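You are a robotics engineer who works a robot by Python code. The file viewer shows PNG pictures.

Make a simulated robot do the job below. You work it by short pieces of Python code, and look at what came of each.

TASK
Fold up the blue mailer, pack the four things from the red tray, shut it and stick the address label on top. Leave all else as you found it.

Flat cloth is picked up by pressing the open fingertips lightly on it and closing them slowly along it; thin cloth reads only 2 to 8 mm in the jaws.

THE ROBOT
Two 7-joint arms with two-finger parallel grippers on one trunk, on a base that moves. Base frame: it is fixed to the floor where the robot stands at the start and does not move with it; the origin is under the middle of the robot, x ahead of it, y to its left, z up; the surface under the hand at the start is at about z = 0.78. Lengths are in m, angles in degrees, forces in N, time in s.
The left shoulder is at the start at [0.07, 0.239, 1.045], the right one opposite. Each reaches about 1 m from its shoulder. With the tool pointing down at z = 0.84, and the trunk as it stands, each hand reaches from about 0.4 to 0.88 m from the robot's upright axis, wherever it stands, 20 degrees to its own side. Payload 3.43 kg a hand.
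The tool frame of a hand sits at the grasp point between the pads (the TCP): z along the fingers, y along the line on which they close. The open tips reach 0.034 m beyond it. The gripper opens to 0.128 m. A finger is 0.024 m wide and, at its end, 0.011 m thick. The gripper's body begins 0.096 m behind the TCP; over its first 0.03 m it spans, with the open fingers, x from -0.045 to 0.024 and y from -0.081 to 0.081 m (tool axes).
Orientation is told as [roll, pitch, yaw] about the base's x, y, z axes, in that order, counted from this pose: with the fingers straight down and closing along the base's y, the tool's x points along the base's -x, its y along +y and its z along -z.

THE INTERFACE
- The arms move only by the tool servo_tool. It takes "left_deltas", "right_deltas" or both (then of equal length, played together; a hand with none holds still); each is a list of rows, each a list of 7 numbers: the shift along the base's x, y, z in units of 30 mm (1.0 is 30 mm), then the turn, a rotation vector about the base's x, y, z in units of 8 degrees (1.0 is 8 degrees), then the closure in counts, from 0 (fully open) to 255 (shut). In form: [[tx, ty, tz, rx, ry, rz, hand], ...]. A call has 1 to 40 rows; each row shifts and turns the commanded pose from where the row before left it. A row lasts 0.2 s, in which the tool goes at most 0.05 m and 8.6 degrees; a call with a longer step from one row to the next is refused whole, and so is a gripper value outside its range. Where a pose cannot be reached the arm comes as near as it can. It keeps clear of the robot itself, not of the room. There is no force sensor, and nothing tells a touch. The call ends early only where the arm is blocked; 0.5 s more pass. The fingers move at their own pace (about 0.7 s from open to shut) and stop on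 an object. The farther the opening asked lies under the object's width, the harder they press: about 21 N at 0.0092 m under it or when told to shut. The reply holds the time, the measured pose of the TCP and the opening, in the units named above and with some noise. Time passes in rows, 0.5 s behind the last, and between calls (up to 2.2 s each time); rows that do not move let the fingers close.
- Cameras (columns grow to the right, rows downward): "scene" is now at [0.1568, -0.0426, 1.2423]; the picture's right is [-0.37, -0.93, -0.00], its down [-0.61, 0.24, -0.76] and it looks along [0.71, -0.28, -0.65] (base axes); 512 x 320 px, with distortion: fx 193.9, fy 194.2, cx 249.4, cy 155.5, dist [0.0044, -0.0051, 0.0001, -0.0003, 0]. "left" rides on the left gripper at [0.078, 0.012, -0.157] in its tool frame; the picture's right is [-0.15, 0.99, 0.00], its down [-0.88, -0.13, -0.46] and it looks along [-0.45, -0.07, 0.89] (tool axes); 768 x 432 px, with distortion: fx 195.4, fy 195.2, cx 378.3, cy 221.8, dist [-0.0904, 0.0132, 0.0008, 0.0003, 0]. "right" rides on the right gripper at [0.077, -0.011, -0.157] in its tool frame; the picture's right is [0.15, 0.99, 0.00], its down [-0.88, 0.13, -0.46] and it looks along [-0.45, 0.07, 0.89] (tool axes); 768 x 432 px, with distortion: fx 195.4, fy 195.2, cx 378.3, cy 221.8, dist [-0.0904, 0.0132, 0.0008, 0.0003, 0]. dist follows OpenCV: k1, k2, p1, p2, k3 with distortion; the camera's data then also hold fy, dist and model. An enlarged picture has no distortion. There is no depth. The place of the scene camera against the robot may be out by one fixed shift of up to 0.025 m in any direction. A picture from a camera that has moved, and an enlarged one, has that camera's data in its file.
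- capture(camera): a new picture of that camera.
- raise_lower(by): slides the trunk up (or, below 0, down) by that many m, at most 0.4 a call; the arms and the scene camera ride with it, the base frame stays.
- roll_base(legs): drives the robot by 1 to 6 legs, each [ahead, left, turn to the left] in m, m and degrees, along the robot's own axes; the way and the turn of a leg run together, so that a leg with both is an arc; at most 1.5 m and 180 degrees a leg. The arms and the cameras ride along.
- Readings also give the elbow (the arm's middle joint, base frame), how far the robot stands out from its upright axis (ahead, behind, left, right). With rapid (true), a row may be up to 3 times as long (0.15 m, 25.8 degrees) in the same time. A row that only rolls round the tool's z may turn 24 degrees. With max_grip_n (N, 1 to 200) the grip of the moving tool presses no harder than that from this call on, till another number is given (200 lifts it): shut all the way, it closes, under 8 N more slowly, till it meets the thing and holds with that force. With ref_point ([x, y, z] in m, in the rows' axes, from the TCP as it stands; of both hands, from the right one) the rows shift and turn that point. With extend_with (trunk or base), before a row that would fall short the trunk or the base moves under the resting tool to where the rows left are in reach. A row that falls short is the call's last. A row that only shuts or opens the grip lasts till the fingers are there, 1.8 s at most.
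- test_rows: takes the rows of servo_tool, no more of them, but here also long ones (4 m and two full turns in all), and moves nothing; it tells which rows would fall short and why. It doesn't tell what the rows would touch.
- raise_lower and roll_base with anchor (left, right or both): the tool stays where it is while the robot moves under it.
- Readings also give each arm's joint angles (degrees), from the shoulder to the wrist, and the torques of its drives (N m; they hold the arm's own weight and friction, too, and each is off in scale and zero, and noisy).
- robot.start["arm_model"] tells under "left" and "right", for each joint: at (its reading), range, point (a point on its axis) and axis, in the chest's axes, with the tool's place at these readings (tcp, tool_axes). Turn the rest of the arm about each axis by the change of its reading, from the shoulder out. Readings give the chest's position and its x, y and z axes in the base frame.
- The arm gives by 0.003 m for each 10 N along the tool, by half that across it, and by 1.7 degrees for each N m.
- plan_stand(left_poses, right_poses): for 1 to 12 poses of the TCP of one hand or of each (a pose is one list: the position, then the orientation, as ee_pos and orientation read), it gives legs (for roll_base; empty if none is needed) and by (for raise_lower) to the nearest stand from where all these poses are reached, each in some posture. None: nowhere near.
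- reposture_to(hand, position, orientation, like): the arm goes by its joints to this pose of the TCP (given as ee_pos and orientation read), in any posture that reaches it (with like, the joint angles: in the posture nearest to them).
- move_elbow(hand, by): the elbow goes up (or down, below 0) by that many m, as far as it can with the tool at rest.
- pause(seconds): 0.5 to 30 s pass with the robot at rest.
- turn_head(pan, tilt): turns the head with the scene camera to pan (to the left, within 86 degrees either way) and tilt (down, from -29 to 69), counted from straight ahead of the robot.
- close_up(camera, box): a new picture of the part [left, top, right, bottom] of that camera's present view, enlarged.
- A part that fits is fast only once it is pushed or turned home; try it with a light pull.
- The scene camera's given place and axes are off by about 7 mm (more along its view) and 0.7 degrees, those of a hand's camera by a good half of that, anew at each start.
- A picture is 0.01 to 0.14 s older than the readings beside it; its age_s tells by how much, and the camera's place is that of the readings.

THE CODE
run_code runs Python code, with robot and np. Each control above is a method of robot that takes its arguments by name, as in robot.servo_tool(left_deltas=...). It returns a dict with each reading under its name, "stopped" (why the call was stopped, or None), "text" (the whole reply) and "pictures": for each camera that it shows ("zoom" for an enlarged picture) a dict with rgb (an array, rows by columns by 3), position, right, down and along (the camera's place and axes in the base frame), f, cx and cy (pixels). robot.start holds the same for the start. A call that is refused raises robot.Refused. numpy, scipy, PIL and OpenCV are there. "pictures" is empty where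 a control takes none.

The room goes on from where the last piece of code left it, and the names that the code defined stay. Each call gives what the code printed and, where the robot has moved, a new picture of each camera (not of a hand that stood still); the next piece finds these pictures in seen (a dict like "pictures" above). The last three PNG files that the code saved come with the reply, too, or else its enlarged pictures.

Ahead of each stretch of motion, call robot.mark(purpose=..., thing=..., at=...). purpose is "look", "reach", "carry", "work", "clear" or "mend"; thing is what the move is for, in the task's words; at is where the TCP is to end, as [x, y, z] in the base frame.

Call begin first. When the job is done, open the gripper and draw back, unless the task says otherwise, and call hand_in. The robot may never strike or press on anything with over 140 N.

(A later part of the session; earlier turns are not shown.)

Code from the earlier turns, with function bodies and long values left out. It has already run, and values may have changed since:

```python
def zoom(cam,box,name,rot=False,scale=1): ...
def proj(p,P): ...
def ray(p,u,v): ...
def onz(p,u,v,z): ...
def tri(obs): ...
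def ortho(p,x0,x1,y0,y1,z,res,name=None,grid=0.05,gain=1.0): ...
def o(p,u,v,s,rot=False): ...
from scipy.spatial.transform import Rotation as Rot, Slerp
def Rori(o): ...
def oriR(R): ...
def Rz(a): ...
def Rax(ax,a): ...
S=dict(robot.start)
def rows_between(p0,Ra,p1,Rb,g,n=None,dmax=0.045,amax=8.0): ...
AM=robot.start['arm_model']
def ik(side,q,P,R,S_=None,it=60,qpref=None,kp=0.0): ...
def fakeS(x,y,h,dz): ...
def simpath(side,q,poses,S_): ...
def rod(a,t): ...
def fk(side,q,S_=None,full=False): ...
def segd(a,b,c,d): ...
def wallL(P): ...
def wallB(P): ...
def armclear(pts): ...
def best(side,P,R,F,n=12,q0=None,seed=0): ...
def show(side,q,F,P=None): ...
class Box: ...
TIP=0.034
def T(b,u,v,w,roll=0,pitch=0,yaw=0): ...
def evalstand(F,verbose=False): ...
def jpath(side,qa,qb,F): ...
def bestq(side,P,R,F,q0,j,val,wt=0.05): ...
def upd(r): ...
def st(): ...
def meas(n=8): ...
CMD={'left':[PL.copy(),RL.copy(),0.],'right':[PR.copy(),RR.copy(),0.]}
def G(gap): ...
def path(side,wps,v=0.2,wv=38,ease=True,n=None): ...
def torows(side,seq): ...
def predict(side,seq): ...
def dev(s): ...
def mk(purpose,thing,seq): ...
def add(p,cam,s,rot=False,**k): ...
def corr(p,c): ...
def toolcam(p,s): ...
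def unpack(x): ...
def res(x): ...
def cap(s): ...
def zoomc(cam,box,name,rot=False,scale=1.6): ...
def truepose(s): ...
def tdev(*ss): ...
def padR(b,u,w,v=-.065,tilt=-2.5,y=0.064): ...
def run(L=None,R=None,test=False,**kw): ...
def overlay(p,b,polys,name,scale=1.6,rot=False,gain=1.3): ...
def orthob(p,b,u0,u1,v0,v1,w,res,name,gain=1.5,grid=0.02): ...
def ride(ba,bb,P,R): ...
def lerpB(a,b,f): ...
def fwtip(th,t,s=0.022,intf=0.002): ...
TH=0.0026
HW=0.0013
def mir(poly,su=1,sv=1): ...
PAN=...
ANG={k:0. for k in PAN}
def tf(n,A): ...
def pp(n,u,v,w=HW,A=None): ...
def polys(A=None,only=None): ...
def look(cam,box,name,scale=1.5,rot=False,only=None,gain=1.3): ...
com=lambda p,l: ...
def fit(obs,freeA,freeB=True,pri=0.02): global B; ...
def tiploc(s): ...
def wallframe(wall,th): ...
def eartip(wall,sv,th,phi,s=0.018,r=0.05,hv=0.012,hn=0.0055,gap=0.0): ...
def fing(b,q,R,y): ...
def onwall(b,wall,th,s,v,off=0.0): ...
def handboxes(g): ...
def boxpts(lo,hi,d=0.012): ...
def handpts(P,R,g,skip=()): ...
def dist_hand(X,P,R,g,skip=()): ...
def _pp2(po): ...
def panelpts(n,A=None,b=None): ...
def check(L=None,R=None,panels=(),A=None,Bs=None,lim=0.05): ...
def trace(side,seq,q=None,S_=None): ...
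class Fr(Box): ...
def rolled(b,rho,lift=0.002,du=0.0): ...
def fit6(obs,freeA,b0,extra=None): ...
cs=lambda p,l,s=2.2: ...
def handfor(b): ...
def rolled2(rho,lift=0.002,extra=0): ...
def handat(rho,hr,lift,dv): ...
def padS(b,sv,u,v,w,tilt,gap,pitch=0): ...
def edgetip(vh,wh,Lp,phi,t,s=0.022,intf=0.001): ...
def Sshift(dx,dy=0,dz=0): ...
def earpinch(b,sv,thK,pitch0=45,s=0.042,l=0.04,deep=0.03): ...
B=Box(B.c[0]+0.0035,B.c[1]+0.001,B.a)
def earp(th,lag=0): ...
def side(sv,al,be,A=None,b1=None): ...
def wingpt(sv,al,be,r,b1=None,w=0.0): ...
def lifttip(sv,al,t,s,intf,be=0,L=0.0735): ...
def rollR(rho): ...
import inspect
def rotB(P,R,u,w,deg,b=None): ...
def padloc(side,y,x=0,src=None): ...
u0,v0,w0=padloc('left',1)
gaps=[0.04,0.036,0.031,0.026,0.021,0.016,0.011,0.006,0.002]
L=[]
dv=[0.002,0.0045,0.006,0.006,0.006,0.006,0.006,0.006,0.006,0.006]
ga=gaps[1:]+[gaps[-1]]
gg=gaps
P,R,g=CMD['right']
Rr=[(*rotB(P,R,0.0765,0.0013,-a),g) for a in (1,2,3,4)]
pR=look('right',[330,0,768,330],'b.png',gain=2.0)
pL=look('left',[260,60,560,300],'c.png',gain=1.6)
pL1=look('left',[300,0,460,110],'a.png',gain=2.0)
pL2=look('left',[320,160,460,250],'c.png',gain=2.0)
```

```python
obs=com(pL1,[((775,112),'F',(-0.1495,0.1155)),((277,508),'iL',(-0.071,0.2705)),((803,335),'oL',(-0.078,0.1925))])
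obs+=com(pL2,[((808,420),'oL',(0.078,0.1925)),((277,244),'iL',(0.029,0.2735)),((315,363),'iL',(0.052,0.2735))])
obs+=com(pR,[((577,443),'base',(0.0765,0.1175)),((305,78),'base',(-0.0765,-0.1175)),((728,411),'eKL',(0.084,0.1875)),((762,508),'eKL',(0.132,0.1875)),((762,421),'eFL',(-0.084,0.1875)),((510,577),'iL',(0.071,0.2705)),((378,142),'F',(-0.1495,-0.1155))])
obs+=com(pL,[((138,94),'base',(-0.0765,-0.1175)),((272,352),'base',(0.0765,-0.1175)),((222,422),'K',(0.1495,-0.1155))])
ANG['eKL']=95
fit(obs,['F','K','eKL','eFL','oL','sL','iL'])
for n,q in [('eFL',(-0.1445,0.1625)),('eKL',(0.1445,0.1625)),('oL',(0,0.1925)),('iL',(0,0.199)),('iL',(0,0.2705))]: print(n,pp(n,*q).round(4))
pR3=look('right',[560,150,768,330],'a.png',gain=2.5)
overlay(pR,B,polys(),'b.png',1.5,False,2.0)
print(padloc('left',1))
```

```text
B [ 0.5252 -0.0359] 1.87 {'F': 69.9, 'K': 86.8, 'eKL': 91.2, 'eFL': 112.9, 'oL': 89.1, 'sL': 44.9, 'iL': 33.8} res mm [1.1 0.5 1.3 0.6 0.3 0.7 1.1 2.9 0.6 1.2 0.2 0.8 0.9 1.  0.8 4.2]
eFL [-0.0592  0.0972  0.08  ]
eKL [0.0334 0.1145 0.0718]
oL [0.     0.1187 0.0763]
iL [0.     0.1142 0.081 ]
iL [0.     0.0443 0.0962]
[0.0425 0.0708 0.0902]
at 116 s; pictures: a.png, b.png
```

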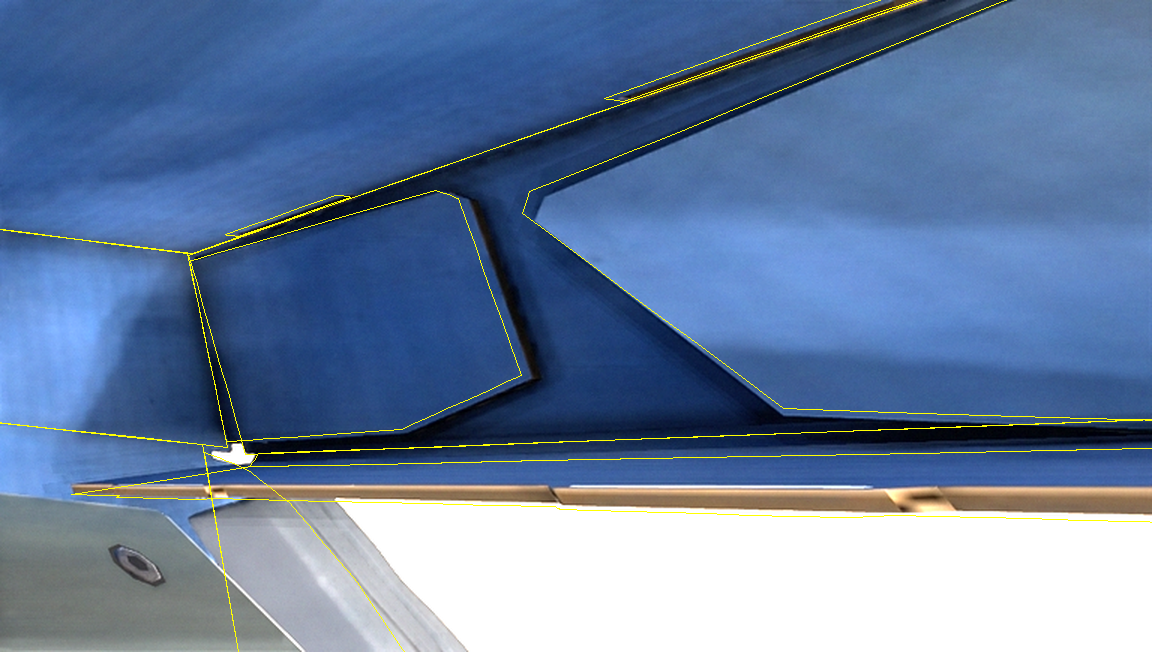

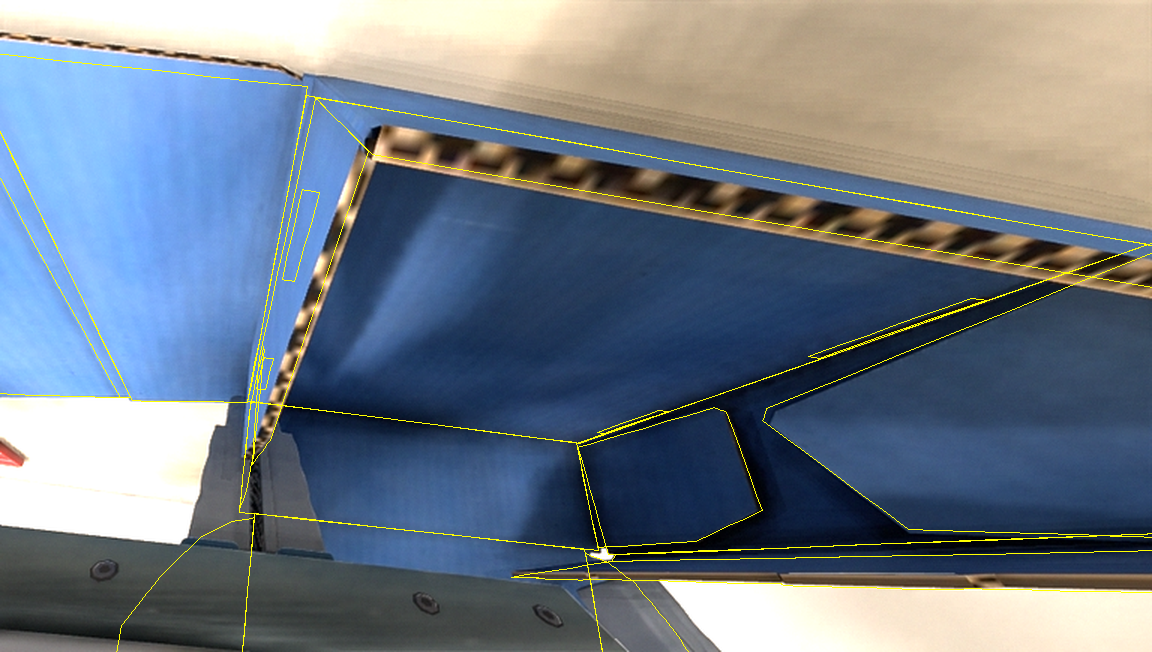

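```python
def fork(pin,yaw,roll,gap,pitch=0,sv=1,b=None):
    b=b or B;R=b.O(roll,pitch,yaw);return b.P(*pin)-R@np.array([0,-sv*gap/2,TIP]),R,G(gap)
def tippts(P,R,g,which=(1,-1)):
    gap=0.128*(1-g/255);return np.array([P+R@np.array([x,s*(gap/2+y),TIP]) for s in which for x in(-0.0115,0.0115) for y in(0.0005,0.008)])
def planed(pts,n,A=None,b=None):
    b=b or B;R,t=tf(n,A or ANG);Q=np.array([R.T@(b.loc(x)-t) for x in pts]);return Q   # flat-sheet coords; w<0 is the outer face side
Q=planed(tippts(*CMD['left']),'iL');print(Q.round(4));d0=Q[:,2].max();print('d0',d0)
def seat(pin,yaw,roll,gap,pitch,A=None,d=d0):
    pin=list(pin)
    for _ in range(4):
        h=fork(pin,yaw,roll,gap,pitch);Q=planed(tippts(*h),'iL',A);ok=(Q[:,1]>0.199)&(Q[:,1]<0.273)&(abs(Q[:,0])<0.075)
        pin[2]+=Q[ok,2].max()-d
    k=np.argmax(np.where(ok,Q[:,2],-9));return fork(pin,yaw,roll,gap,pitch),pin,Q[k]
p0=padloc('left',-1);print(p0,oriR(CMD['left'][1]))
# u, v, yaw, roll, pitch, gap
K1=[(0.036,0.0695,2,-13,-15,0.002),(0.022,0.0685,7,-9,-12,0.002),(0.006,0.0675,13,-5,-9,0.006),(-0.010,0.0665,19,-2,-6,0.022),(-0.026,0.0655,25,-1,-3.5,0.042),(-0.040,0.0645,30,-2,-1.5,0.062),(-0.050,0.064,34,-5,0,0.079),(-0.0545,0.064,35,-11,0,0.087),(-0.0545,0.064,35,-17,0,0.087),(-0.0545,0.064,35,-22,0,0.087),(-0.0545,0.064,35,-24,0,0.087)]
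def en(q,yaw=35): c,s=np.cos(np.radians(yaw)),np.sin(np.radians(yaw));return round(-s*q[0]+c*q[1],4),round(c*q[0]+s*q[1],4)
L=[]
for u,v,ya,ro,pi,gp in K1:
    h,pin,q=seat((u,v,0.09),ya,ro,gp,pi);L.append(h);lp=padloc('left',1,src=h);print(np.round(pin,4),'contact u,r',q[0].round(3),(q[1]-0.199).round(3),'Lpad',lp,en(lp))
print('F corner',en(pp('F',-0.1495,0.1168,0)),pp('F',-0.1495,0.1168,0).round(4),en(pp('F',-0.135,0.1168,0)),'oL',en(pp('oL',-0.078,0.1925,0)))
check(L,None,panels=('F','eFL','oL','lid','dL','K'))
run(L,None,test=True)
```

```text
[[ 0.0536  0.2428 -0.0016]
 [ 0.0536  0.2353 -0.0013]
 [ 0.0314  0.2429  0.0047]
 [ 0.0315  0.2354  0.005 ]
 [ 0.0535  0.2458 -0.0018]
 [ 0.0535  0.2533 -0.0021]
 [ 0.0314  0.2459  0.0045]
 [ 0.0314  0.2534  0.0042]]
d0 0.005021757541992425
[0.0425 0.0689 0.0907] [-15.57567341 -15.44095833   5.6839133 ]
[0.036  0.0695 0.0901] contact u,r 0.025 0.036 Lpad [0.0359 0.0714 0.0897] (np.float64(0.0379), np.float64(0.0704))
[0.022  0.0685 0.0898] contact u,r 0.012 0.056 Lpad [0.0218 0.0705 0.0895] (np.float64(0.0452), np.float64(0.0583))
[0.006  0.0675 0.0901] contact u,r -0.003 0.058 Lpad [0.0047 0.0733 0.0894] (np.float64(0.0573), np.float64(0.0459))
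[-0.01    0.0665  0.0905] contact u,r -0.018 0.06 Lpad [-0.0171  0.0873  0.089 ] (np.float64(0.0813), np.float64(0.0361))
[-0.026   0.0655  0.0906] contact u,r -0.033 0.061 Lpad [-0.0437  0.1035  0.0888] (np.float64(0.1098), np.float64(0.0236))
[-0.04    0.0645  0.0904] contact u,r -0.046 0.063 Lpad [-0.071   0.1181  0.0877] (np.float64(0.1375), np.float64(0.0096))
[-0.05    0.064   0.0898] contact u,r -0.055 0.064 Lpad [-0.0942  0.1292  0.084 ] (np.float64(0.1599), np.float64(-0.0031))
[-0.0545  0.064   0.0884] contact u,r -0.059 0.064 Lpad [-0.1044  0.134   0.0748] (np.float64(0.1696), np.float64(-0.0087))
[-0.0545  0.064   0.0886] contact u,r -0.045 0.044 Lpad [-0.1044  0.1322  0.0678] (np.float64(0.1682), np.float64(-0.0097))
[-0.0545  0.064   0.0891] contact u,r -0.045 0.045 Lpad [-0.1044  0.1301  0.0624] (np.float64(0.1665), np.float64(-0.0109))
[-0.0545  0.064   0.0894] contact u,r -0.045 0.045 Lpad [-0.1044  0.1291  0.0604] (np.float64(0.1656), np.float64(-0.0115))
F corner (np.float64(0.1546), np.float64(-0.0172)) [-0.1028  0.1168  0.0694] (np.float64(0.1518), np.float64(-0.0131)) oL (np.float64(0.143), np.float64(0.0049))
{'L-F': (0.014, 10, 'tip'), 'L-eFL': (0.009, 4, 'tip'), 'L-oL': (0.011, 5, 'tip'), 'L-lid': (0.034, 0, 'tip'), 'L-dL': (0.041, 0, 'tip'), 'L-K': (0.037, 0, 'tip')}
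 pred left [-11.  39. -10. 130.  58. -95.  65.] elb [0.13 0.28 1.04] min wall,card [0.047 0.376] err 0.0
11 rows: every row is in reach
at 116 s; pictures: scene
```

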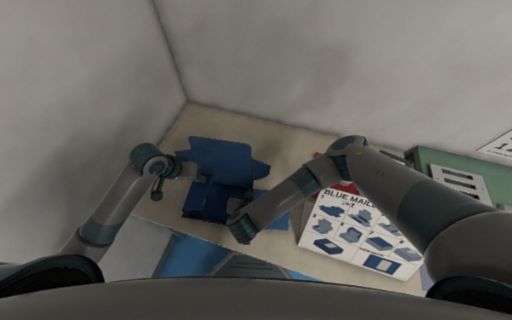

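```python
L=[]
ds=[0.0042,0.003,0.0022,0.002,0.002,0.002,0.002,0.0022,0.0025,0.0028,0.003]
for (u,v,ya,ro,pi,gp),d in zip(K1,ds): L.append(seat((u,v+0.001,0.09),ya,ro,gp if gp>0.01 else 0.002,pi,d=d)[0])
mk('work','blue mailer',L)
run(L[:3],None)
pR=look('right',[330,0,768,330],'b.png',gain=2.0)
pL=look('left',[260,60,560,300],'c.png',gain=1.6)
```

```text
left at [0.5237, 0.0366, 0.907] dev mm [ 0.4  0.1 -0.1] rot [-0.3 -0.4 -0.1] gap 0.0 q [5, 29, -26, 134, 31, -110, 51] elb [0.23 0.22 0.99]
at 117 s; pictures: scene, left, b.png, c.png
```

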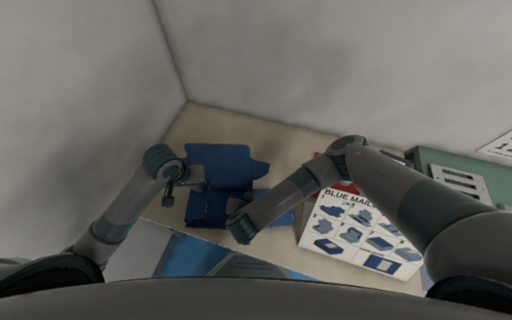

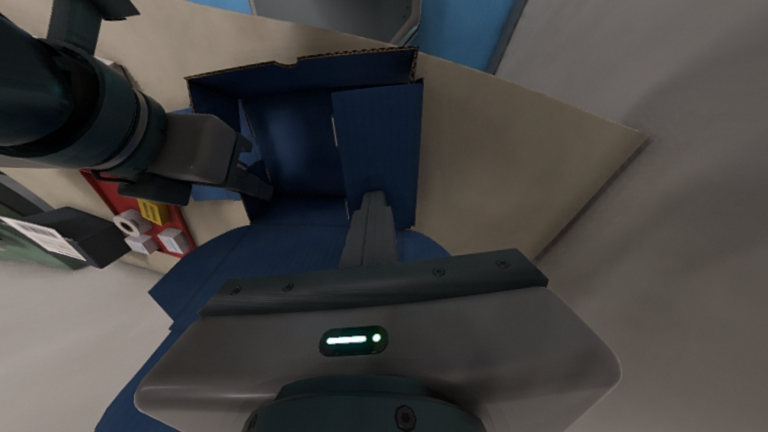

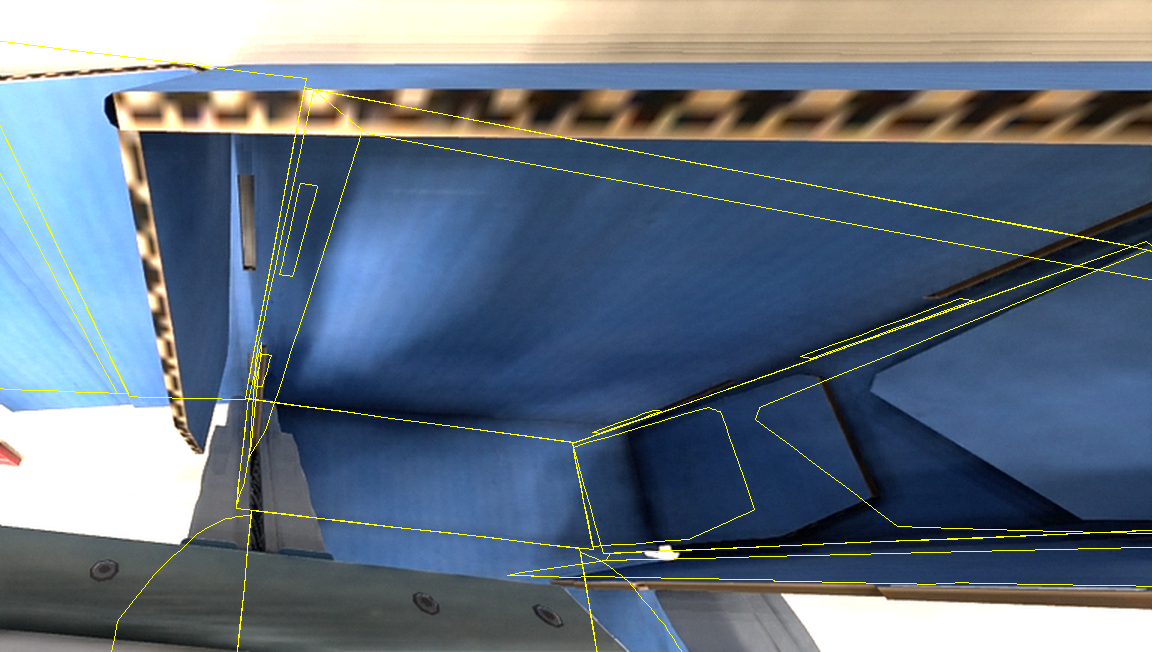

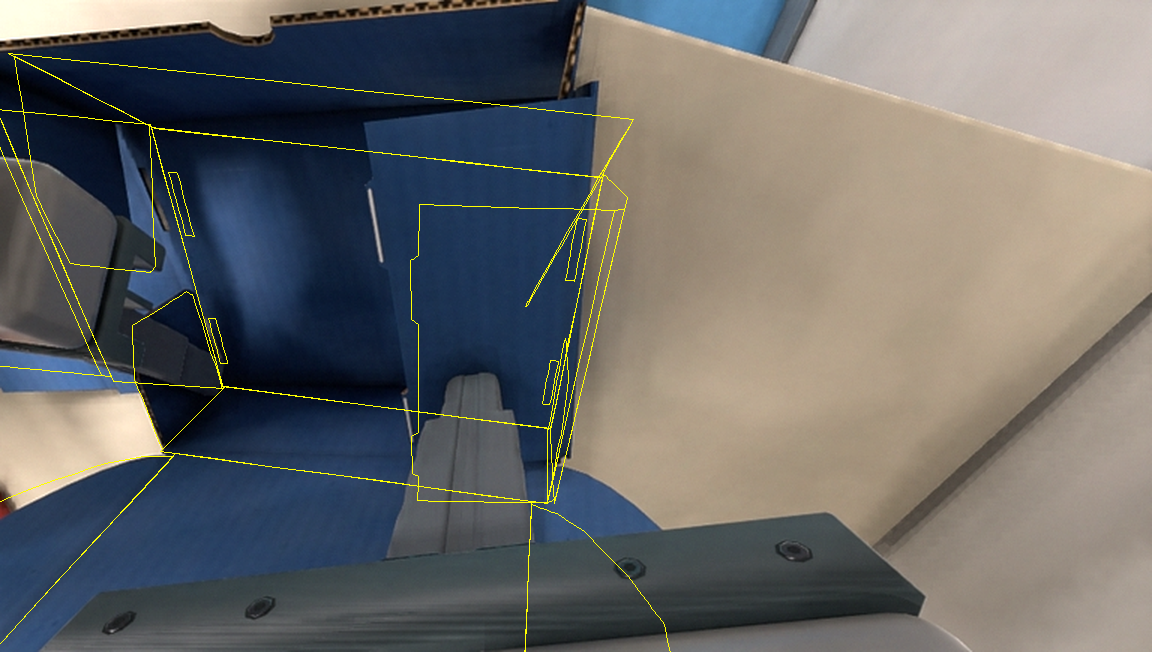

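```python
obs=com(pR,[((115,108),'F',(-0.1495,-0.1155)),((247,175),'base',(-0.057,-0.111,TH)),((249,268),'base',(-0.025,-0.111,TH)),((930,297),'base',(-0.025,0.111,TH)),((822,380),'eKL',(0.084,0.1875)),((875,497),'eKL',(0.132,0.1875)),((872,390),'eFL',(-0.084,0.1875)),((1080,517),'eFL',(-0.1445,0.1625))][:7])
obs+=com(pL,[((365,123),'iL',(-0.071,0.2705)),((370,188),'iL',(-0.052,0.2735)),((381,262),'iL',(-0.029,0.2735)),((592,82),'oL',(-0.078,0.1925)),((568,457),'oL',(0.078,0.1925)),((225,387),'base',(0.0765,-0.1175)),((163,450),'K',(0.1495,-0.1155))])
B=Box(B.c[0]-0.02,B.c[1]-0.015,B.a+10)
fit(obs,['F','K','eKL','eFL','oL','iL'])
for n,q in [('eFL',(-0.1445,0.1625)),('eKL',(0.1445,0.1625)),('oL',(0,0.1925)),('iL',(0,0.199)),('iL',(0,0.2705))]: print(n,pp(n,*q).round(4))
overlay(pR,B,polys(),'b.png',1.5,False,2.0);overlay(pL,B,polys(),'c.png',1.5,False,1.6)
print(padloc('left',1),B.P(-0.0765,0.1175,0),B.P(-0.0765,-0.1175,0))
pL1=look('left',[300,20,460,130],'a.png',gain=2.0)
```

```text
B [ 0.5094 -0.0474] 9.84 {'F': 70.4, 'K': 85.6, 'eKL': 86.8, 'eFL': 101.8, 'oL': 86.5, 'iL': 36.2} res mm [0.1 0.5 1.  1.8 1.1 0.1 0.2 0.2 1.2 1.  0.8 0.6 1.2 1.6]
eFL [-0.056   0.1059  0.0808]
eKL [0.0349 0.1181 0.0727]
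oL [0.     0.122  0.0762]
iL [0.     0.1177 0.081 ]
iL [0.     0.0479 0.0965]
[0.0328 0.0777 0.0926] [0.41395843 0.05525508 0.781     ] [ 0.45412975 -0.17628598  0.781     ]
at 117 s; pictures: b.png, c.png, a.png
```

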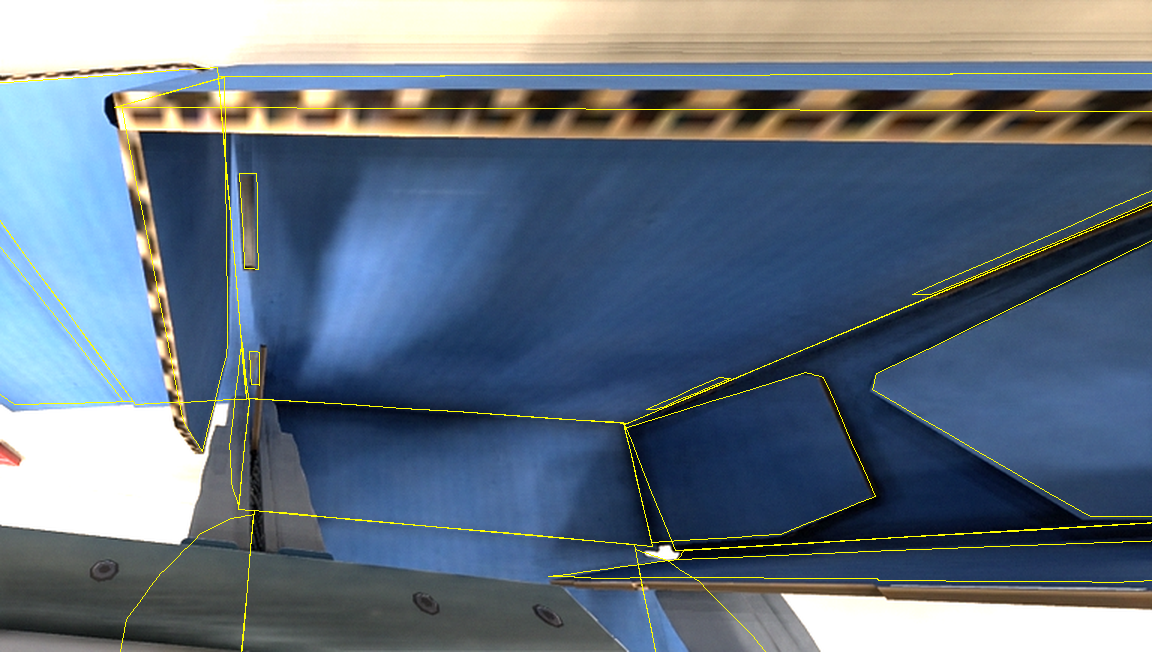

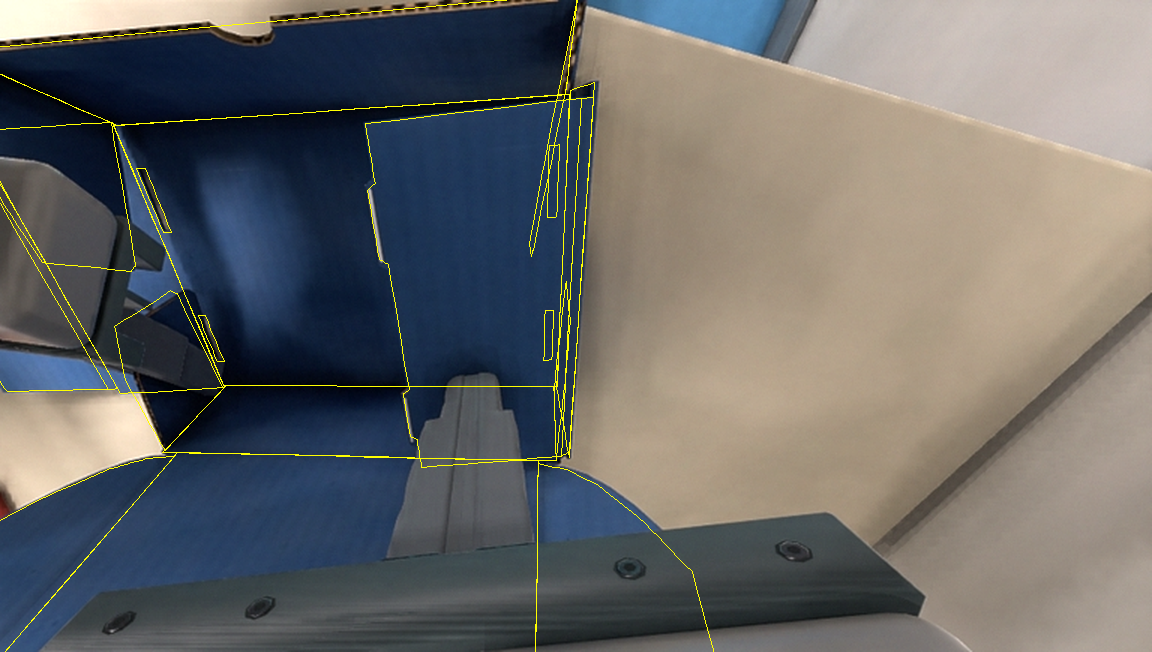

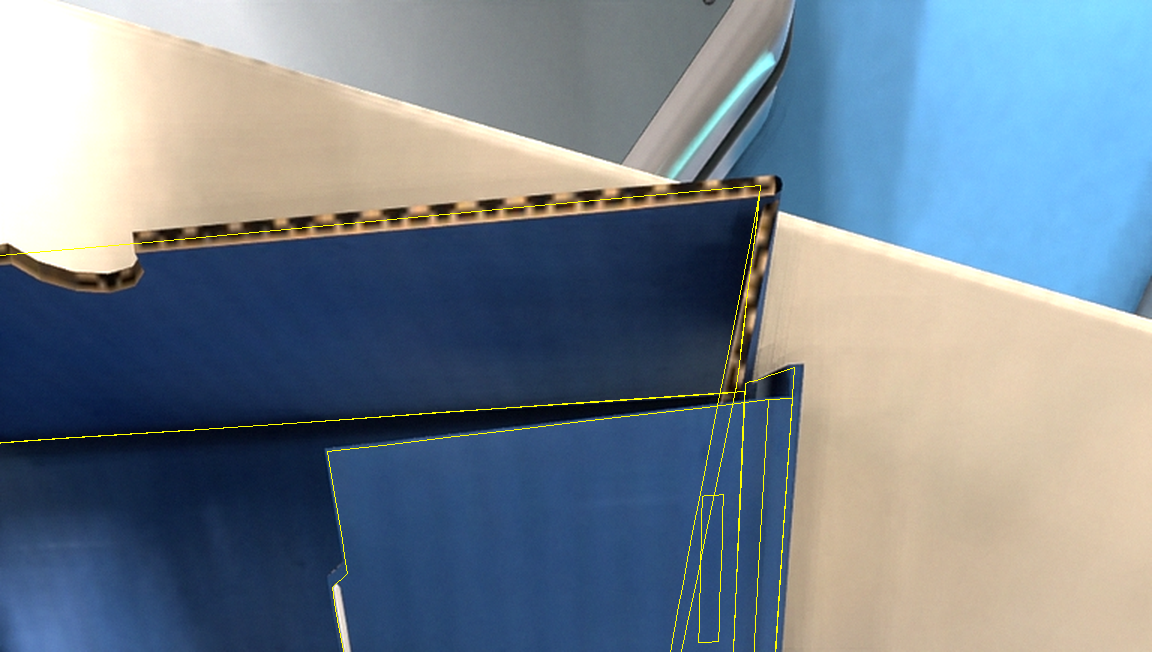

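```python
from matplotlib.path import Path as MP
```

```text
Traceback (most recent call last):
  File "code92", line 1, in <module>
    from matplotlib.path import Path as MP
ModuleNotFoundError: No module named 'matplotlib'
at 117 s; pictures: none, as the robot has not moved
```

```python
import cv2
def earpoly(n,A): return np.array([pp(n,u,v,HW,A)[[0,2]] for u,v in PAN[n][3]],np.float32)
def padpoly(ut,wt,p,Lp=0.06):
    a=np.array([np.sin(np.radians(p)),-np.cos(np.radians(p))]);n=np.array([-a[1],a[0]]);t=np.array([ut,wt])
    return np.array([t+.012*n,t-.012*n,t-.012*n-Lp*a,t+.012*n-Lp*a],np.float32)
for K_ in (68,72):
  A=dict(ANG,K=K_,F=70.4,eKR=90,eFR=90)
  for p in (42,46,50,54):
    for ut,wt in[(0.018,0.034),(0.022,0.034),(0.022,0.030),(0.026,0.032)]:
        print(K_,p,ut,wt,[round(cv2.intersectConvexConvex(earpoly(n,A)*1000,padpoly(ut,wt,p)*1000)[0]) for n in('eKR','eFR')],end=' | ')
    print()
print(tiploc('right'))
for Bn in [Box(0.5252,-0.0359,1.87),Box(0.545,-0.02,0),Box(0.555,-0.01,0),Box(0.555,-0.02,-5)]:
    for p in (46,52):
        P0,R0_=T(Bn,0.022,-0.1155,0.034,0,-p,0);P1,R1=T(Bn,0.030,-0.1155,0.016,0,-p,0)
        print(Bn.c[:2],Bn.a,p);predict('right',path('right',[(P0,R0_),(P1,R1)]))
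        Ae=dict(ANG,K=88,F=88,eKR=90,eFR=90);check(None,[(P1,R1,255)],panels=('F',),A=[Ae],Bs=[Bn])
    predict('left',path('left',[T(Bn,0.03,0.11,0.025,0,-8,0)]))
```

```text
68 42 0.018 0.034 [130, 50] | 68 42 0.022 0.034 [221, 7] | 68 42 0.022 0.03 [226, 18] | 68 42 0.026 0.032 [330, 0] | 
68 46 0.018 0.034 [122, 112] | 68 46 0.022 0.034 [209, 40] | 68 46 0.022 0.03 [211, 62] | 68 46 0.026 0.032 [312, 8] | 
68 50 0.018 0.034 [114, 185] | 68 50 0.022 0.034 [199, 92] | 68 50 0.022 0.03 [198, 121] | 68 50 0.026 0.032 [296, 39] | 
68 54 0.018 0.034 [107, 268] | 68 54 0.022 0.034 [189, 155] | 68 54 0.022 0.03 [186, 192] | 68 54 0.026 0.032 [282, 86] | 
72 42 0.018 0.034 [169, 50] | 72 42 0.022 0.034 [277, 7] | 72 42 0.022 0.03 [293, 18] | 72 42 0.026 0.032 [401, 0] | 
72 46 0.018 0.034 [160, 112] | 72 46 0.022 0.034 [267, 40] | 72 46 0.022 0.03 [277, 62] | 72 46 0.026 0.032 [386, 8] | 
72 50 0.018 0.034 [153, 185] | 72 50 0.022 0.034 [257, 92] | 72 50 0.022 0.03 [263, 121] | 72 50 0.026 0.032 [373, 39] | 
72 54 0.018 0.034 [147, 268] | 72 54 0.022 0.034 [249, 155] | 72 54 0.022 0.03 [250, 192] | 72 54 0.026 0.032 [361, 86] | 
[ 0.0585 -0.1129  0.0177]
[ 0.5252 -0.0359] 1.87 46
 pred right [  52.    2. -127.  111.    7. -109.  134.] elb [ 0.59 -0.39  1.1 ] min wall,card [ 0.475 -0.   ] err 0.0
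{'R-table(body)': (0.031, 0, ''), 'R-F': (0.015, 0, 'body')}
[ 0.5252 -0.0359] 1.87 52
 pred right [  51.   -0. -131.  108.    3. -113.  136.] elb [ 0.57 -0.38  1.09] min wall,card [ 0.477 -0.007] err 0.0
{'R-table(body)': (0.027, 0, ''), 'R-F': (0.008, 0, 'body')}
 pred left [   7.   33.  -32.  122.   28. -100.   36.] elb [0.23 0.25 1.01] min wall,card [0.066 0.382] err 0.0
[ 0.545 -0.02 ] 0 46
 pred right [  53.    1. -125.  107.    9. -107.  133.] elb [ 0.59 -0.38  1.1 ] min wall,card [0.454 0.006] err 0.0
{'R-table(body)': (0.031, 0, ''), 'R-F': (0.015, 0, 'body')}
[ 0.545 -0.02 ] 0 52
 pred right [  51.   -1. -128.  105.    5. -111.  135.] elb [ 0.57 -0.37  1.09] min wall,card [ 0.456 -0.   ] err 0.0
{'R-table(body)': (0.027, 0, ''), 'R-F': (0.008, 0, 'body')}
 pred left [  9.  34. -31. 118.  30. -98.  33.] elb [0.25 0.26 1.02] min wall,card [0.058 0.384] err 0.0
[ 0.555 -0.01 ] 0 46
 pred right [  53.   -0. -124.  106.   10. -106.  133.] elb [ 0.59 -0.37  1.1 ] min wall,card [0.443 0.011] err 0.0
{'L-F': (0.041, 0, 'tip'), 'R-table(body)': (0.031, 0, ''), 'R-F': (0.015, 0, 'body')}
[ 0.555 -0.01 ] 0 52
 pred right [  52.   -2. -128.  103.    5. -110.  134.] elb [ 0.58 -0.36  1.09] min wall,card [0.445 0.005] err 0.0
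{'L-F': (0.041, 0, 'tip'), 'R-table(body)': (0.027, 0, ''), 'R-F': (0.008, 0, 'body')}
 pred left [ 10.  34. -31. 116.  31. -98.  31.] elb [0.25 0.26 1.02] min wall,card [0.054 0.386] err 0.0
[ 0.555 -0.02 ] -5 46
 pred right [  51.   -0. -123.  106.   11. -110.  135.] elb [ 0.58 -0.37  1.09] min wall,card [0.439 0.002] err 0.0
{'L-F': (0.036, 0, 'tip'), 'R-table(body)': (0.031, 0, ''), 'R-F': (0.015, 0, 'body')}
[ 0.555 -0.02 ] -5 52
 pred right [  52.   -4. -129.  103.   10. -113.  140.] elb [ 0.57 -0.35  1.1 ] min wall,card [0.439 0.005] err 0.0
{'L-F': (0.036, 0, 'tip'), 'R-table(body)': (0.027, 0, ''), 'R-F': (0.008, 0, 'body')}
 pred left [ 12.  33. -33. 115.  32. -97.  28.] elb [0.27 0.26 1.02] min wall,card [0.056 0.384] err 0.0
at 117 s; pictures: none, as the robot has not moved
```

```python
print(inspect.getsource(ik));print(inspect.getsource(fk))
def nullwalk(side,q,P,R,dz,S_=None):
    S_=S_ or S;q=np.array(q,float);q,_,_,pts=ik(side,q,P,R,S_);z0=pts[3][2]
    for it in range(300):
        p0,R0_,pts=fk(side,q,S_)[:3];J=[];E=[]
        for j in range(7):
            d=np.zeros(7);d[j]=0.05;p1,R1,pt1=fk(side,q+d,S_)[:3]
            J.append(np.r_[p1-p0,Rot.from_matrix(R1@R0_.T).as_rotvec()*0.3]);E.append(pt1[3][2]-pts[3][2])
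        n=np.linalg.svd(np.array(J).T)[2][-1];s=np.sign(n@E)*np.sign(dz)
        q,_,_,pts=ik(side,q+s*n*1.0,P,R,S_)
        if (pts[3][2]-z0)*np.sign(dz)>=abs(dz): break
    return q,pts
q0=np.array(S['right_joint angles'])
Bn=Box(0.54,-0.025,1)
for dz in(0.03,0.06,0.09):
    q,pts=nullwalk('right',q0,*CMD['right'][:2],dz);print(dz,q.round(),pts[3].round(3),np.round(armclear(pts),3))
    for P,R,g in path('right',[T(Bn,0.021,-0.1155,0.032,0,-50,0),T(Bn,0.029,-0.1155,0.015,0,-48,0)]): q,ep,er,pts=ik('right',q,P,R,S)
    print('   end',q.round(),pts[3].round(3),np.round(armclear(pts),3))
print([j['range'] for j in robot.start['arm_model']['right']['joints']] if 'joints' in robot.start['arm_model']['right'] else robot.start['arm_model']['right'].keys())
```

```text
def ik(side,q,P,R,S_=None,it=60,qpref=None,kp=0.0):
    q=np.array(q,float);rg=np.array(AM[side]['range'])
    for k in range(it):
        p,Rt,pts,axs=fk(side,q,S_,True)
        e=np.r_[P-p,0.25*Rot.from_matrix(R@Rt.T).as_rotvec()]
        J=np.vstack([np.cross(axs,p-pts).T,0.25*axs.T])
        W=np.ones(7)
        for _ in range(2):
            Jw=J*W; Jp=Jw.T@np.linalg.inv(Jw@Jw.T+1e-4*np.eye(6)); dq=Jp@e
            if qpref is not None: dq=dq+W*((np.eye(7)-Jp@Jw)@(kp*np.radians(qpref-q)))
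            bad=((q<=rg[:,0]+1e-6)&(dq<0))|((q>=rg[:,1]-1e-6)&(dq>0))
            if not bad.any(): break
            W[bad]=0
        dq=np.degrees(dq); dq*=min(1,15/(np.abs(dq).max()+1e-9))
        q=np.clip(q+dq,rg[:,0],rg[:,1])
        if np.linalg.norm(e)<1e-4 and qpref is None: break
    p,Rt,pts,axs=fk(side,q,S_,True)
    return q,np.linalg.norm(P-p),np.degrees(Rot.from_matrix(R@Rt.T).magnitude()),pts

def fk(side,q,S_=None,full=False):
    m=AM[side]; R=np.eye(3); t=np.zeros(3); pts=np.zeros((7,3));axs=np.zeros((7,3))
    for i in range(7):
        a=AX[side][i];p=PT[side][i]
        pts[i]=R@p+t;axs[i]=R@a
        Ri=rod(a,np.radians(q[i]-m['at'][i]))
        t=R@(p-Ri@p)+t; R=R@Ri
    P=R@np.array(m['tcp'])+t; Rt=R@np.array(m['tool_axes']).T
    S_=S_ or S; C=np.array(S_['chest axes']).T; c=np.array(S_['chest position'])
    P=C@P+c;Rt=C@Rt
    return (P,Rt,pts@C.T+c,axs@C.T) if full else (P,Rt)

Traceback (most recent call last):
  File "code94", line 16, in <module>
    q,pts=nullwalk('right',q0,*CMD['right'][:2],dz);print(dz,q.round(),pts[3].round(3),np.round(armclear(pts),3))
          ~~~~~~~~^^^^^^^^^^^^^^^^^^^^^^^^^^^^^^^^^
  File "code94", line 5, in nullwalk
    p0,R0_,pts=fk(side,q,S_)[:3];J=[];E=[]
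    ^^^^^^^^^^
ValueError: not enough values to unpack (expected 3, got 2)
at 117 s; pictures: none, as the robot has not moved
```

```python
def nullwalk(side,q,P,R,dz,S_=None):
    S_=S_ or S;q=np.array(q,float);q,_,_,pts=ik(side,q,P,R,S_);z0=pts[3][2]
    for it in range(200):
        p,Rt,pts,axs=fk(side,q,S_,True);J=np.vstack([np.cross(axs,p-pts).T,0.25*axs.T]);n=np.linalg.svd(J)[2][-1]
        E=np.cross(axs[:3],pts[3]-pts[:3])[:,2];s=np.sign(n[:3]@E)*np.sign(dz)
        q,_,_,pts=ik(side,q+s*n*1.0,P,R,S_)
        if (pts[3][2]-z0)*np.sign(dz)>=abs(dz): break
    return q,pts
q0=np.array(S['right_joint angles'])
Bn=Box(0.54,-0.025,1)
for dz in(0.03,0.06,0.09):
    q,pts=nullwalk('right',q0,*CMD['right'][:2],dz);print(dz,q.round(),pts[3].round(3),np.round(armclear(pts),3))
    for P,R,g in path('right',[T(Bn,0.021,-0.1155,0.032,0,-50,0),T(Bn,0.029,-0.1155,0.015,0,-48,0)]): q,ep,er,pts=ik('right',q,P,R,S)
    print('   end',q.round(),pts[3].round(3),np.round(armclear(pts),3),pts[1].round(3),pts[5].round(3))
print(AM['right']['range'])
```

```text
0.03 [  60.    0. -131.  110.   17. -101.  140.] [ 0.618 -0.372  1.144] [0.469 0.038]
   end [  57.   -4. -134.  107.   14. -107.  142.] [ 0.597 -0.348  1.123] [0.463 0.033] [ 0.263 -0.448  1.374] [ 0.37  -0.143  0.977]
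0.06 [  65.   -5. -137.  110.   23.  -98.  148.] [ 0.628 -0.337  1.175] [0.469 0.07 ]
   end [  62.   -9. -140.  107.   20. -105.  151.] [ 0.605 -0.313  1.152] [0.463 0.067] [ 0.263 -0.448  1.374] [ 0.37  -0.143  0.977]
0.09 [  70.  -10. -143.  110.   28.  -94.  156.] [ 0.63  -0.302  1.204] [0.469 0.098]
   end [  66.  -14. -145.  107.   26. -101.  158.] [ 0.606 -0.278  1.179] [0.463 0.1  ] [ 0.263 -0.448  1.374] [ 0.37  -0.143  0.977]
[[-66.0, 170.0], [-23.0, 147.0], [-147.0, 147.0], [2.0, 144.0], [-164.0, 164.0], [-115.0, 115.0], [-172.0, 172.0]]
at 117 s; pictures: none, as the robot has not moved
```

```python
robot.mark(purpose='work',thing='blue mailer',at=np.round(CMD['right'][0],3).tolist())
upd(robot.move_elbow(hand='right',by=0.045));st()
B0=Box(0.5245,-0.0352,1.87);B1=Box(0.54,-0.025,1.4)
def relp(b,P,R): return b.loc(P),b.O(0,0,0)@np.linalg.inv(b.O(0,0,0))@Rz(-b.a)@R
def carry(bo,bn,P,R): return bn.P(*bo.loc(P)),Rz(bn.a-bo.a)@R
def boxc(corner,uv,a): 
    d=Rz(a)@np.array([uv[0],uv[1],0]);return Box(corner[0]-d[0],corner[1]-d[1],a)
uv=(0.0765,-0.1155);c0=B.P(*uv,0);c1=B1.P(*uv,0)
fs=[0.08,0.24,0.42,0.6,0.78,0.92,1,1,1]
PL,RL,gL=CMD['left'];PR,RR,gR=CMD['right'];L=[];Rr=[]
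tl=tiploc('left');print(tl,B0.P(*uv,0),c0)
for i,f in enumerate(fs):
    c=c0+(c1-c0)*f;b=boxc(c,uv,B.a+(B1.a-B.a)*f);br=boxc(c+(B0.P(*uv,0)-c0),uv,B0.a+(B1.a-B0.a)*f)
    P,R=carry(B,b,PL,RL);tip=P+R[:,2]*TIP;R=Rz(-4*f)@R;L.append((tip-R[:,2]*TIP,R,gL))
    P,R=rotB(PR,RR,0.0765,0.0013,12*f,B0);P,R=carry(B0,br,P+np.array([0,0,0.003*f]),R);Rr.append((P,R,255 if i<7 else G(0.008 if i==7 else 0.022)))
print(oriR(L[-1][1]),oriR(Rr[-1][1]))
check(L,Rr);ok=run(L,Rr,test=True)
```

```text
left [0.5234, 0.0366, 0.9073] [-7.3, -7.8, 15.4] gap 0.0 q [4.7, 28.7, -25.8, 133.9, 30.9, -110.2, 50.8] elb [0.2277, 0.2211, 0.9941]
right [0.5611, -0.1475, 0.827] [0.0, -42.2, 1.3] gap 0.0026 q [63.1, -2.7, -133.7, 110.8, 20.3, -100.4, 144.1] elb [0.6257, -0.3571, 1.157]
t 118.0 base [0.164, -0.226, 8.0] chest [0.1635, -0.2217, 1.3726]
[0.0328 0.0767 0.0927] [ 0.60472824 -0.14814215  0.781     ] [ 0.60453588 -0.14816132  0.781     ]
[-6.95219352 -7.59900983  3.28722942] [ -0.14211795 -30.00069574   0.81108673]
{'R-table(body)': (0.036, 0, '')}
 pred left [  11.   31.  -26.  126.   38. -107.   38.] elb [0.27 0.25 1.01] min wall,card [0.067 0.385] err 0.0
 pred right [  68.    2. -127.  110.   31.  -87.  136.] elb [ 0.65 -0.38  1.2 ] min wall,card [0.449 0.058] err 0.0
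9 rows: every row is in reach
at 118 s; pictures: scene
```

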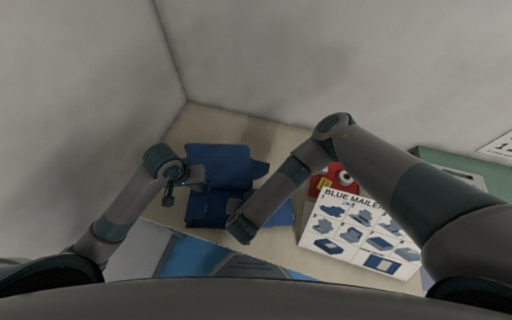

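```python
mk('mend','blue mailer',Rr)
run(L,Rr)
B=B1;ANG['K']=73
pR=look('right',[330,0,768,330],'b.png',gain=2.0)
pL=look('left',[200,40,500,280],'c.png',gain=1.8)
```

```text
left at [0.5655, 0.0557, 0.9075] dev mm [-0.8 -0.6  0.4] rot [-0.3  0.1 -0.4] gap 0.0 q [14, 36, -32, 126, 42, -102, 43] elb [0.27 0.27 1.04]
right at [0.5886, -0.14, 0.8351] dev mm [ 0.7 -0.9  0.5] rot [ 0.  -0.1  0. ] gap 0.0216 q [66, 4, -124, 110, 29, -89, 133] elb [ 0.64 -0.4   1.18]
at 120 s; pictures: scene, right, left, b.png, c.png
```

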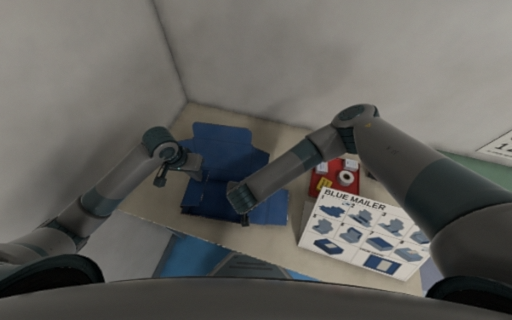

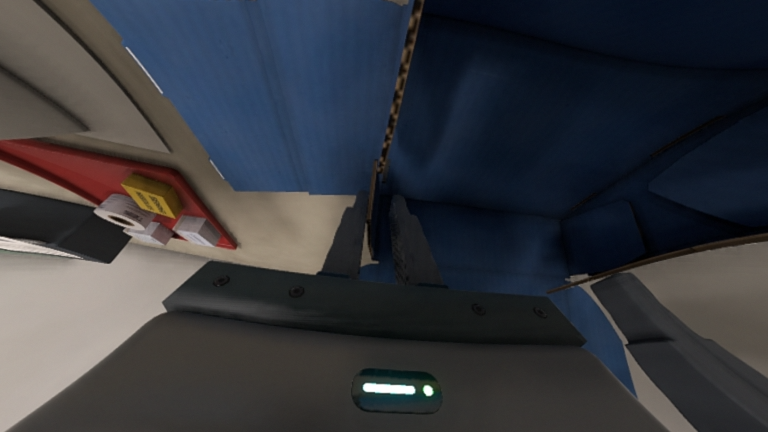

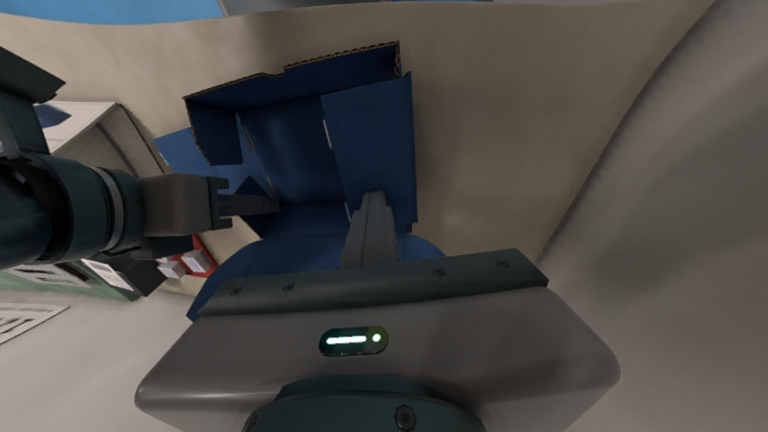

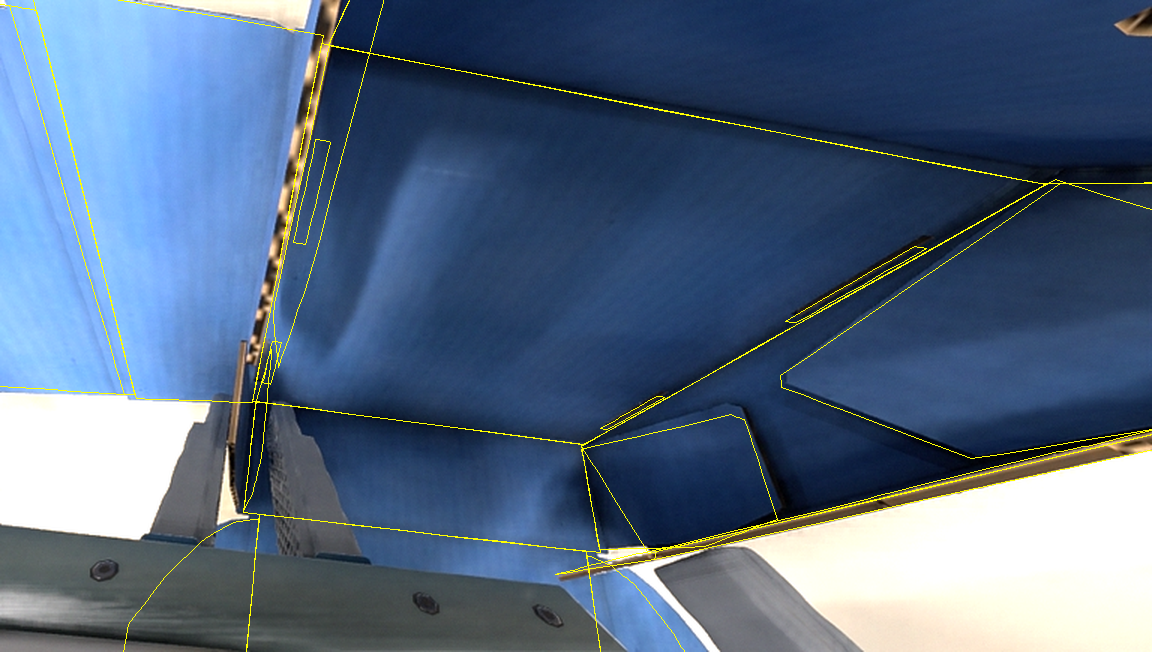

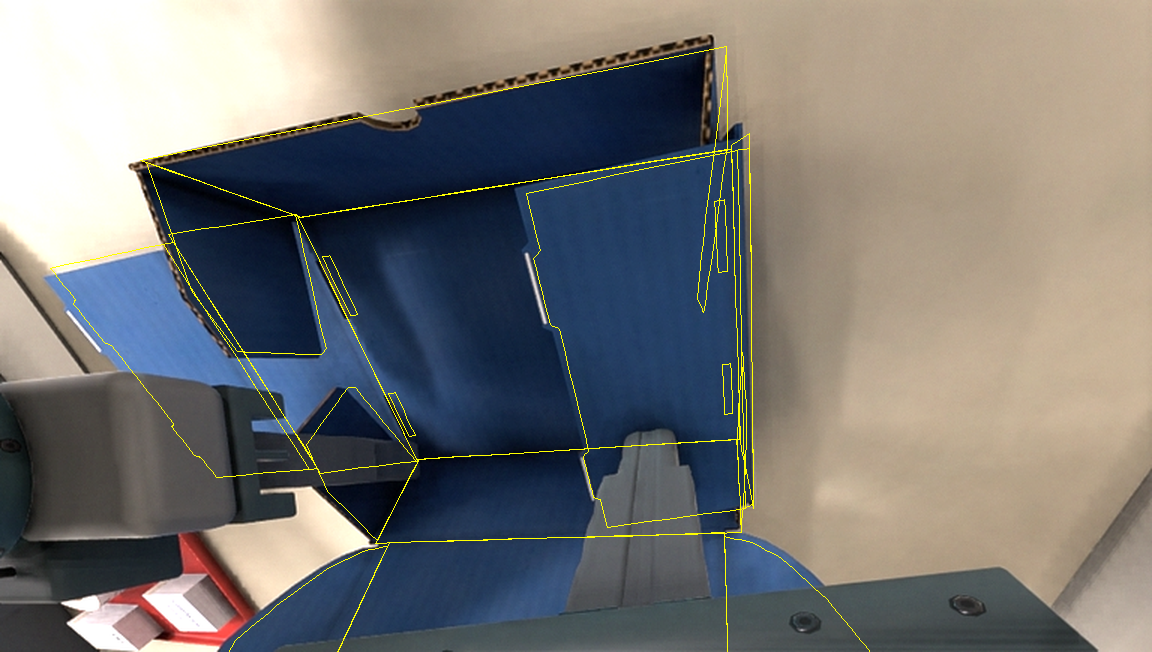

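```python
obs=com(pR,[((582,447),'base',(0.0765,0.1175)),((600,553),'K',(0.1495,0.1155)),((932,238),'base',(-0.057,0.111,TH)),((742,407),'eKL',(0.084,0.1875)),((780,392),'eFL',(-0.084,0.1875)),((244,341),'eKR',(0.084,-0.1875)),((231,443),'eKR',(0.132,-0.1875)),((250,362),'eFR',(-0.132,-0.1875)),((560,578),'iL',(0.071,0.2705))])
obs+=com(pL,[((711,40),'F',(-0.1495,0.1155)),((133,166),'F',(-0.1495,-0.1155)),((515,187),'iL',(-0.071,0.2705)),((526,253),'iL',(-0.052,0.2735)),((544,323),'iL',(-0.029,0.2735)),((372,542),'K',(0.1495,-0.1155)),((228,355),'eFR',(-0.132,-0.1875)),((338,389),'eKR',(0.084,-0.1875)),((737,126),'oL',(-0.078,0.1925))])
fit(obs,['F','K','eKL','eFL','oL','iL','eKR','eFR'])
for n,q in [('eFL',(-0.1445,0.1625)),('eKL',(0.1445,0.1625)),('oL',(0,0.1925)),('iL',(0,0.199)),('iL',(0,0.2705)),('eFR',(-0.132,-0.1875)),('eFR',(-0.084,-0.1875)),('eKR',(0.132,-0.1875)),('eKR',(0.084,-0.1875))]: print(n,pp(n,*q).round(4))
print(padloc('left',1),tiploc('right'))
Pa,Ra=T(B,0.0205,-0.1175,0.031,0,-50,0)
Rr=path('right',[(Pa,Ra,G(0.022))],v=0.06,wv=25)
check(None,Rr,panels=('F','eFR','eKR','K','oR','base'));run(None,Rr,test=True)
print([round(cv2.intersectConvexConvex(earpoly(n,ANG)*1000,padpoly(0.0205,0.031,50)*1000)[0]) for n in('eKR','eFR')])
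```

```text
B [ 0.5396 -0.0285] 2.15 {'F': 70.5, 'K': 75.9, 'eKL': 87.9, 'eFL': 97.7, 'oL': 85.4, 'iL': 35.6, 'eKR': 82.6, 'eFR': 84.7} res mm [3.  3.2 1.9 1.  2.9 1.6 0.7 1.1 0.7 0.4 0.1 1.1 1.1 0.4 1.3 0.8 2.  1.2]
eFL [-0.0553  0.1092  0.081 ]
eKL [0.0475 0.1172 0.0787]
oL [0.     0.1235 0.0761]
iL [0.     0.1193 0.081 ]
iL [0.     0.05   0.0985]
eFR [-0.0275 -0.1221  0.0776]
eFR [-0.0114 -0.1221  0.0323]
eKR [ 0.0208 -0.1248  0.0725]
eKR [ 0.0091 -0.1248  0.026 ]
[0.0344 0.0807 0.0926] [ 0.0612 -0.1128  0.0241]
{'R-table(body)': (0.044, 5, ''), 'R-F': (0.027, 5, 'body'), 'R-eFR': (0.005, 3, 'fin'), 'R-eKR': (-0.001, 0, 'fin'), 'R-K': (0.016, 0, 'tip'), 'R-oR': (0.015, 0, 'tip'), 'R-base': (0.017, 0, 'tip')}
 pred right [  58.   -5. -135.  110.   13. -111.  144.] elb [ 0.6  -0.34  1.13] min wall,card [0.453 0.04 ] err 0.0
6 rows: every row is in reach
[262, 142]
at 120 s; pictures: scene
```

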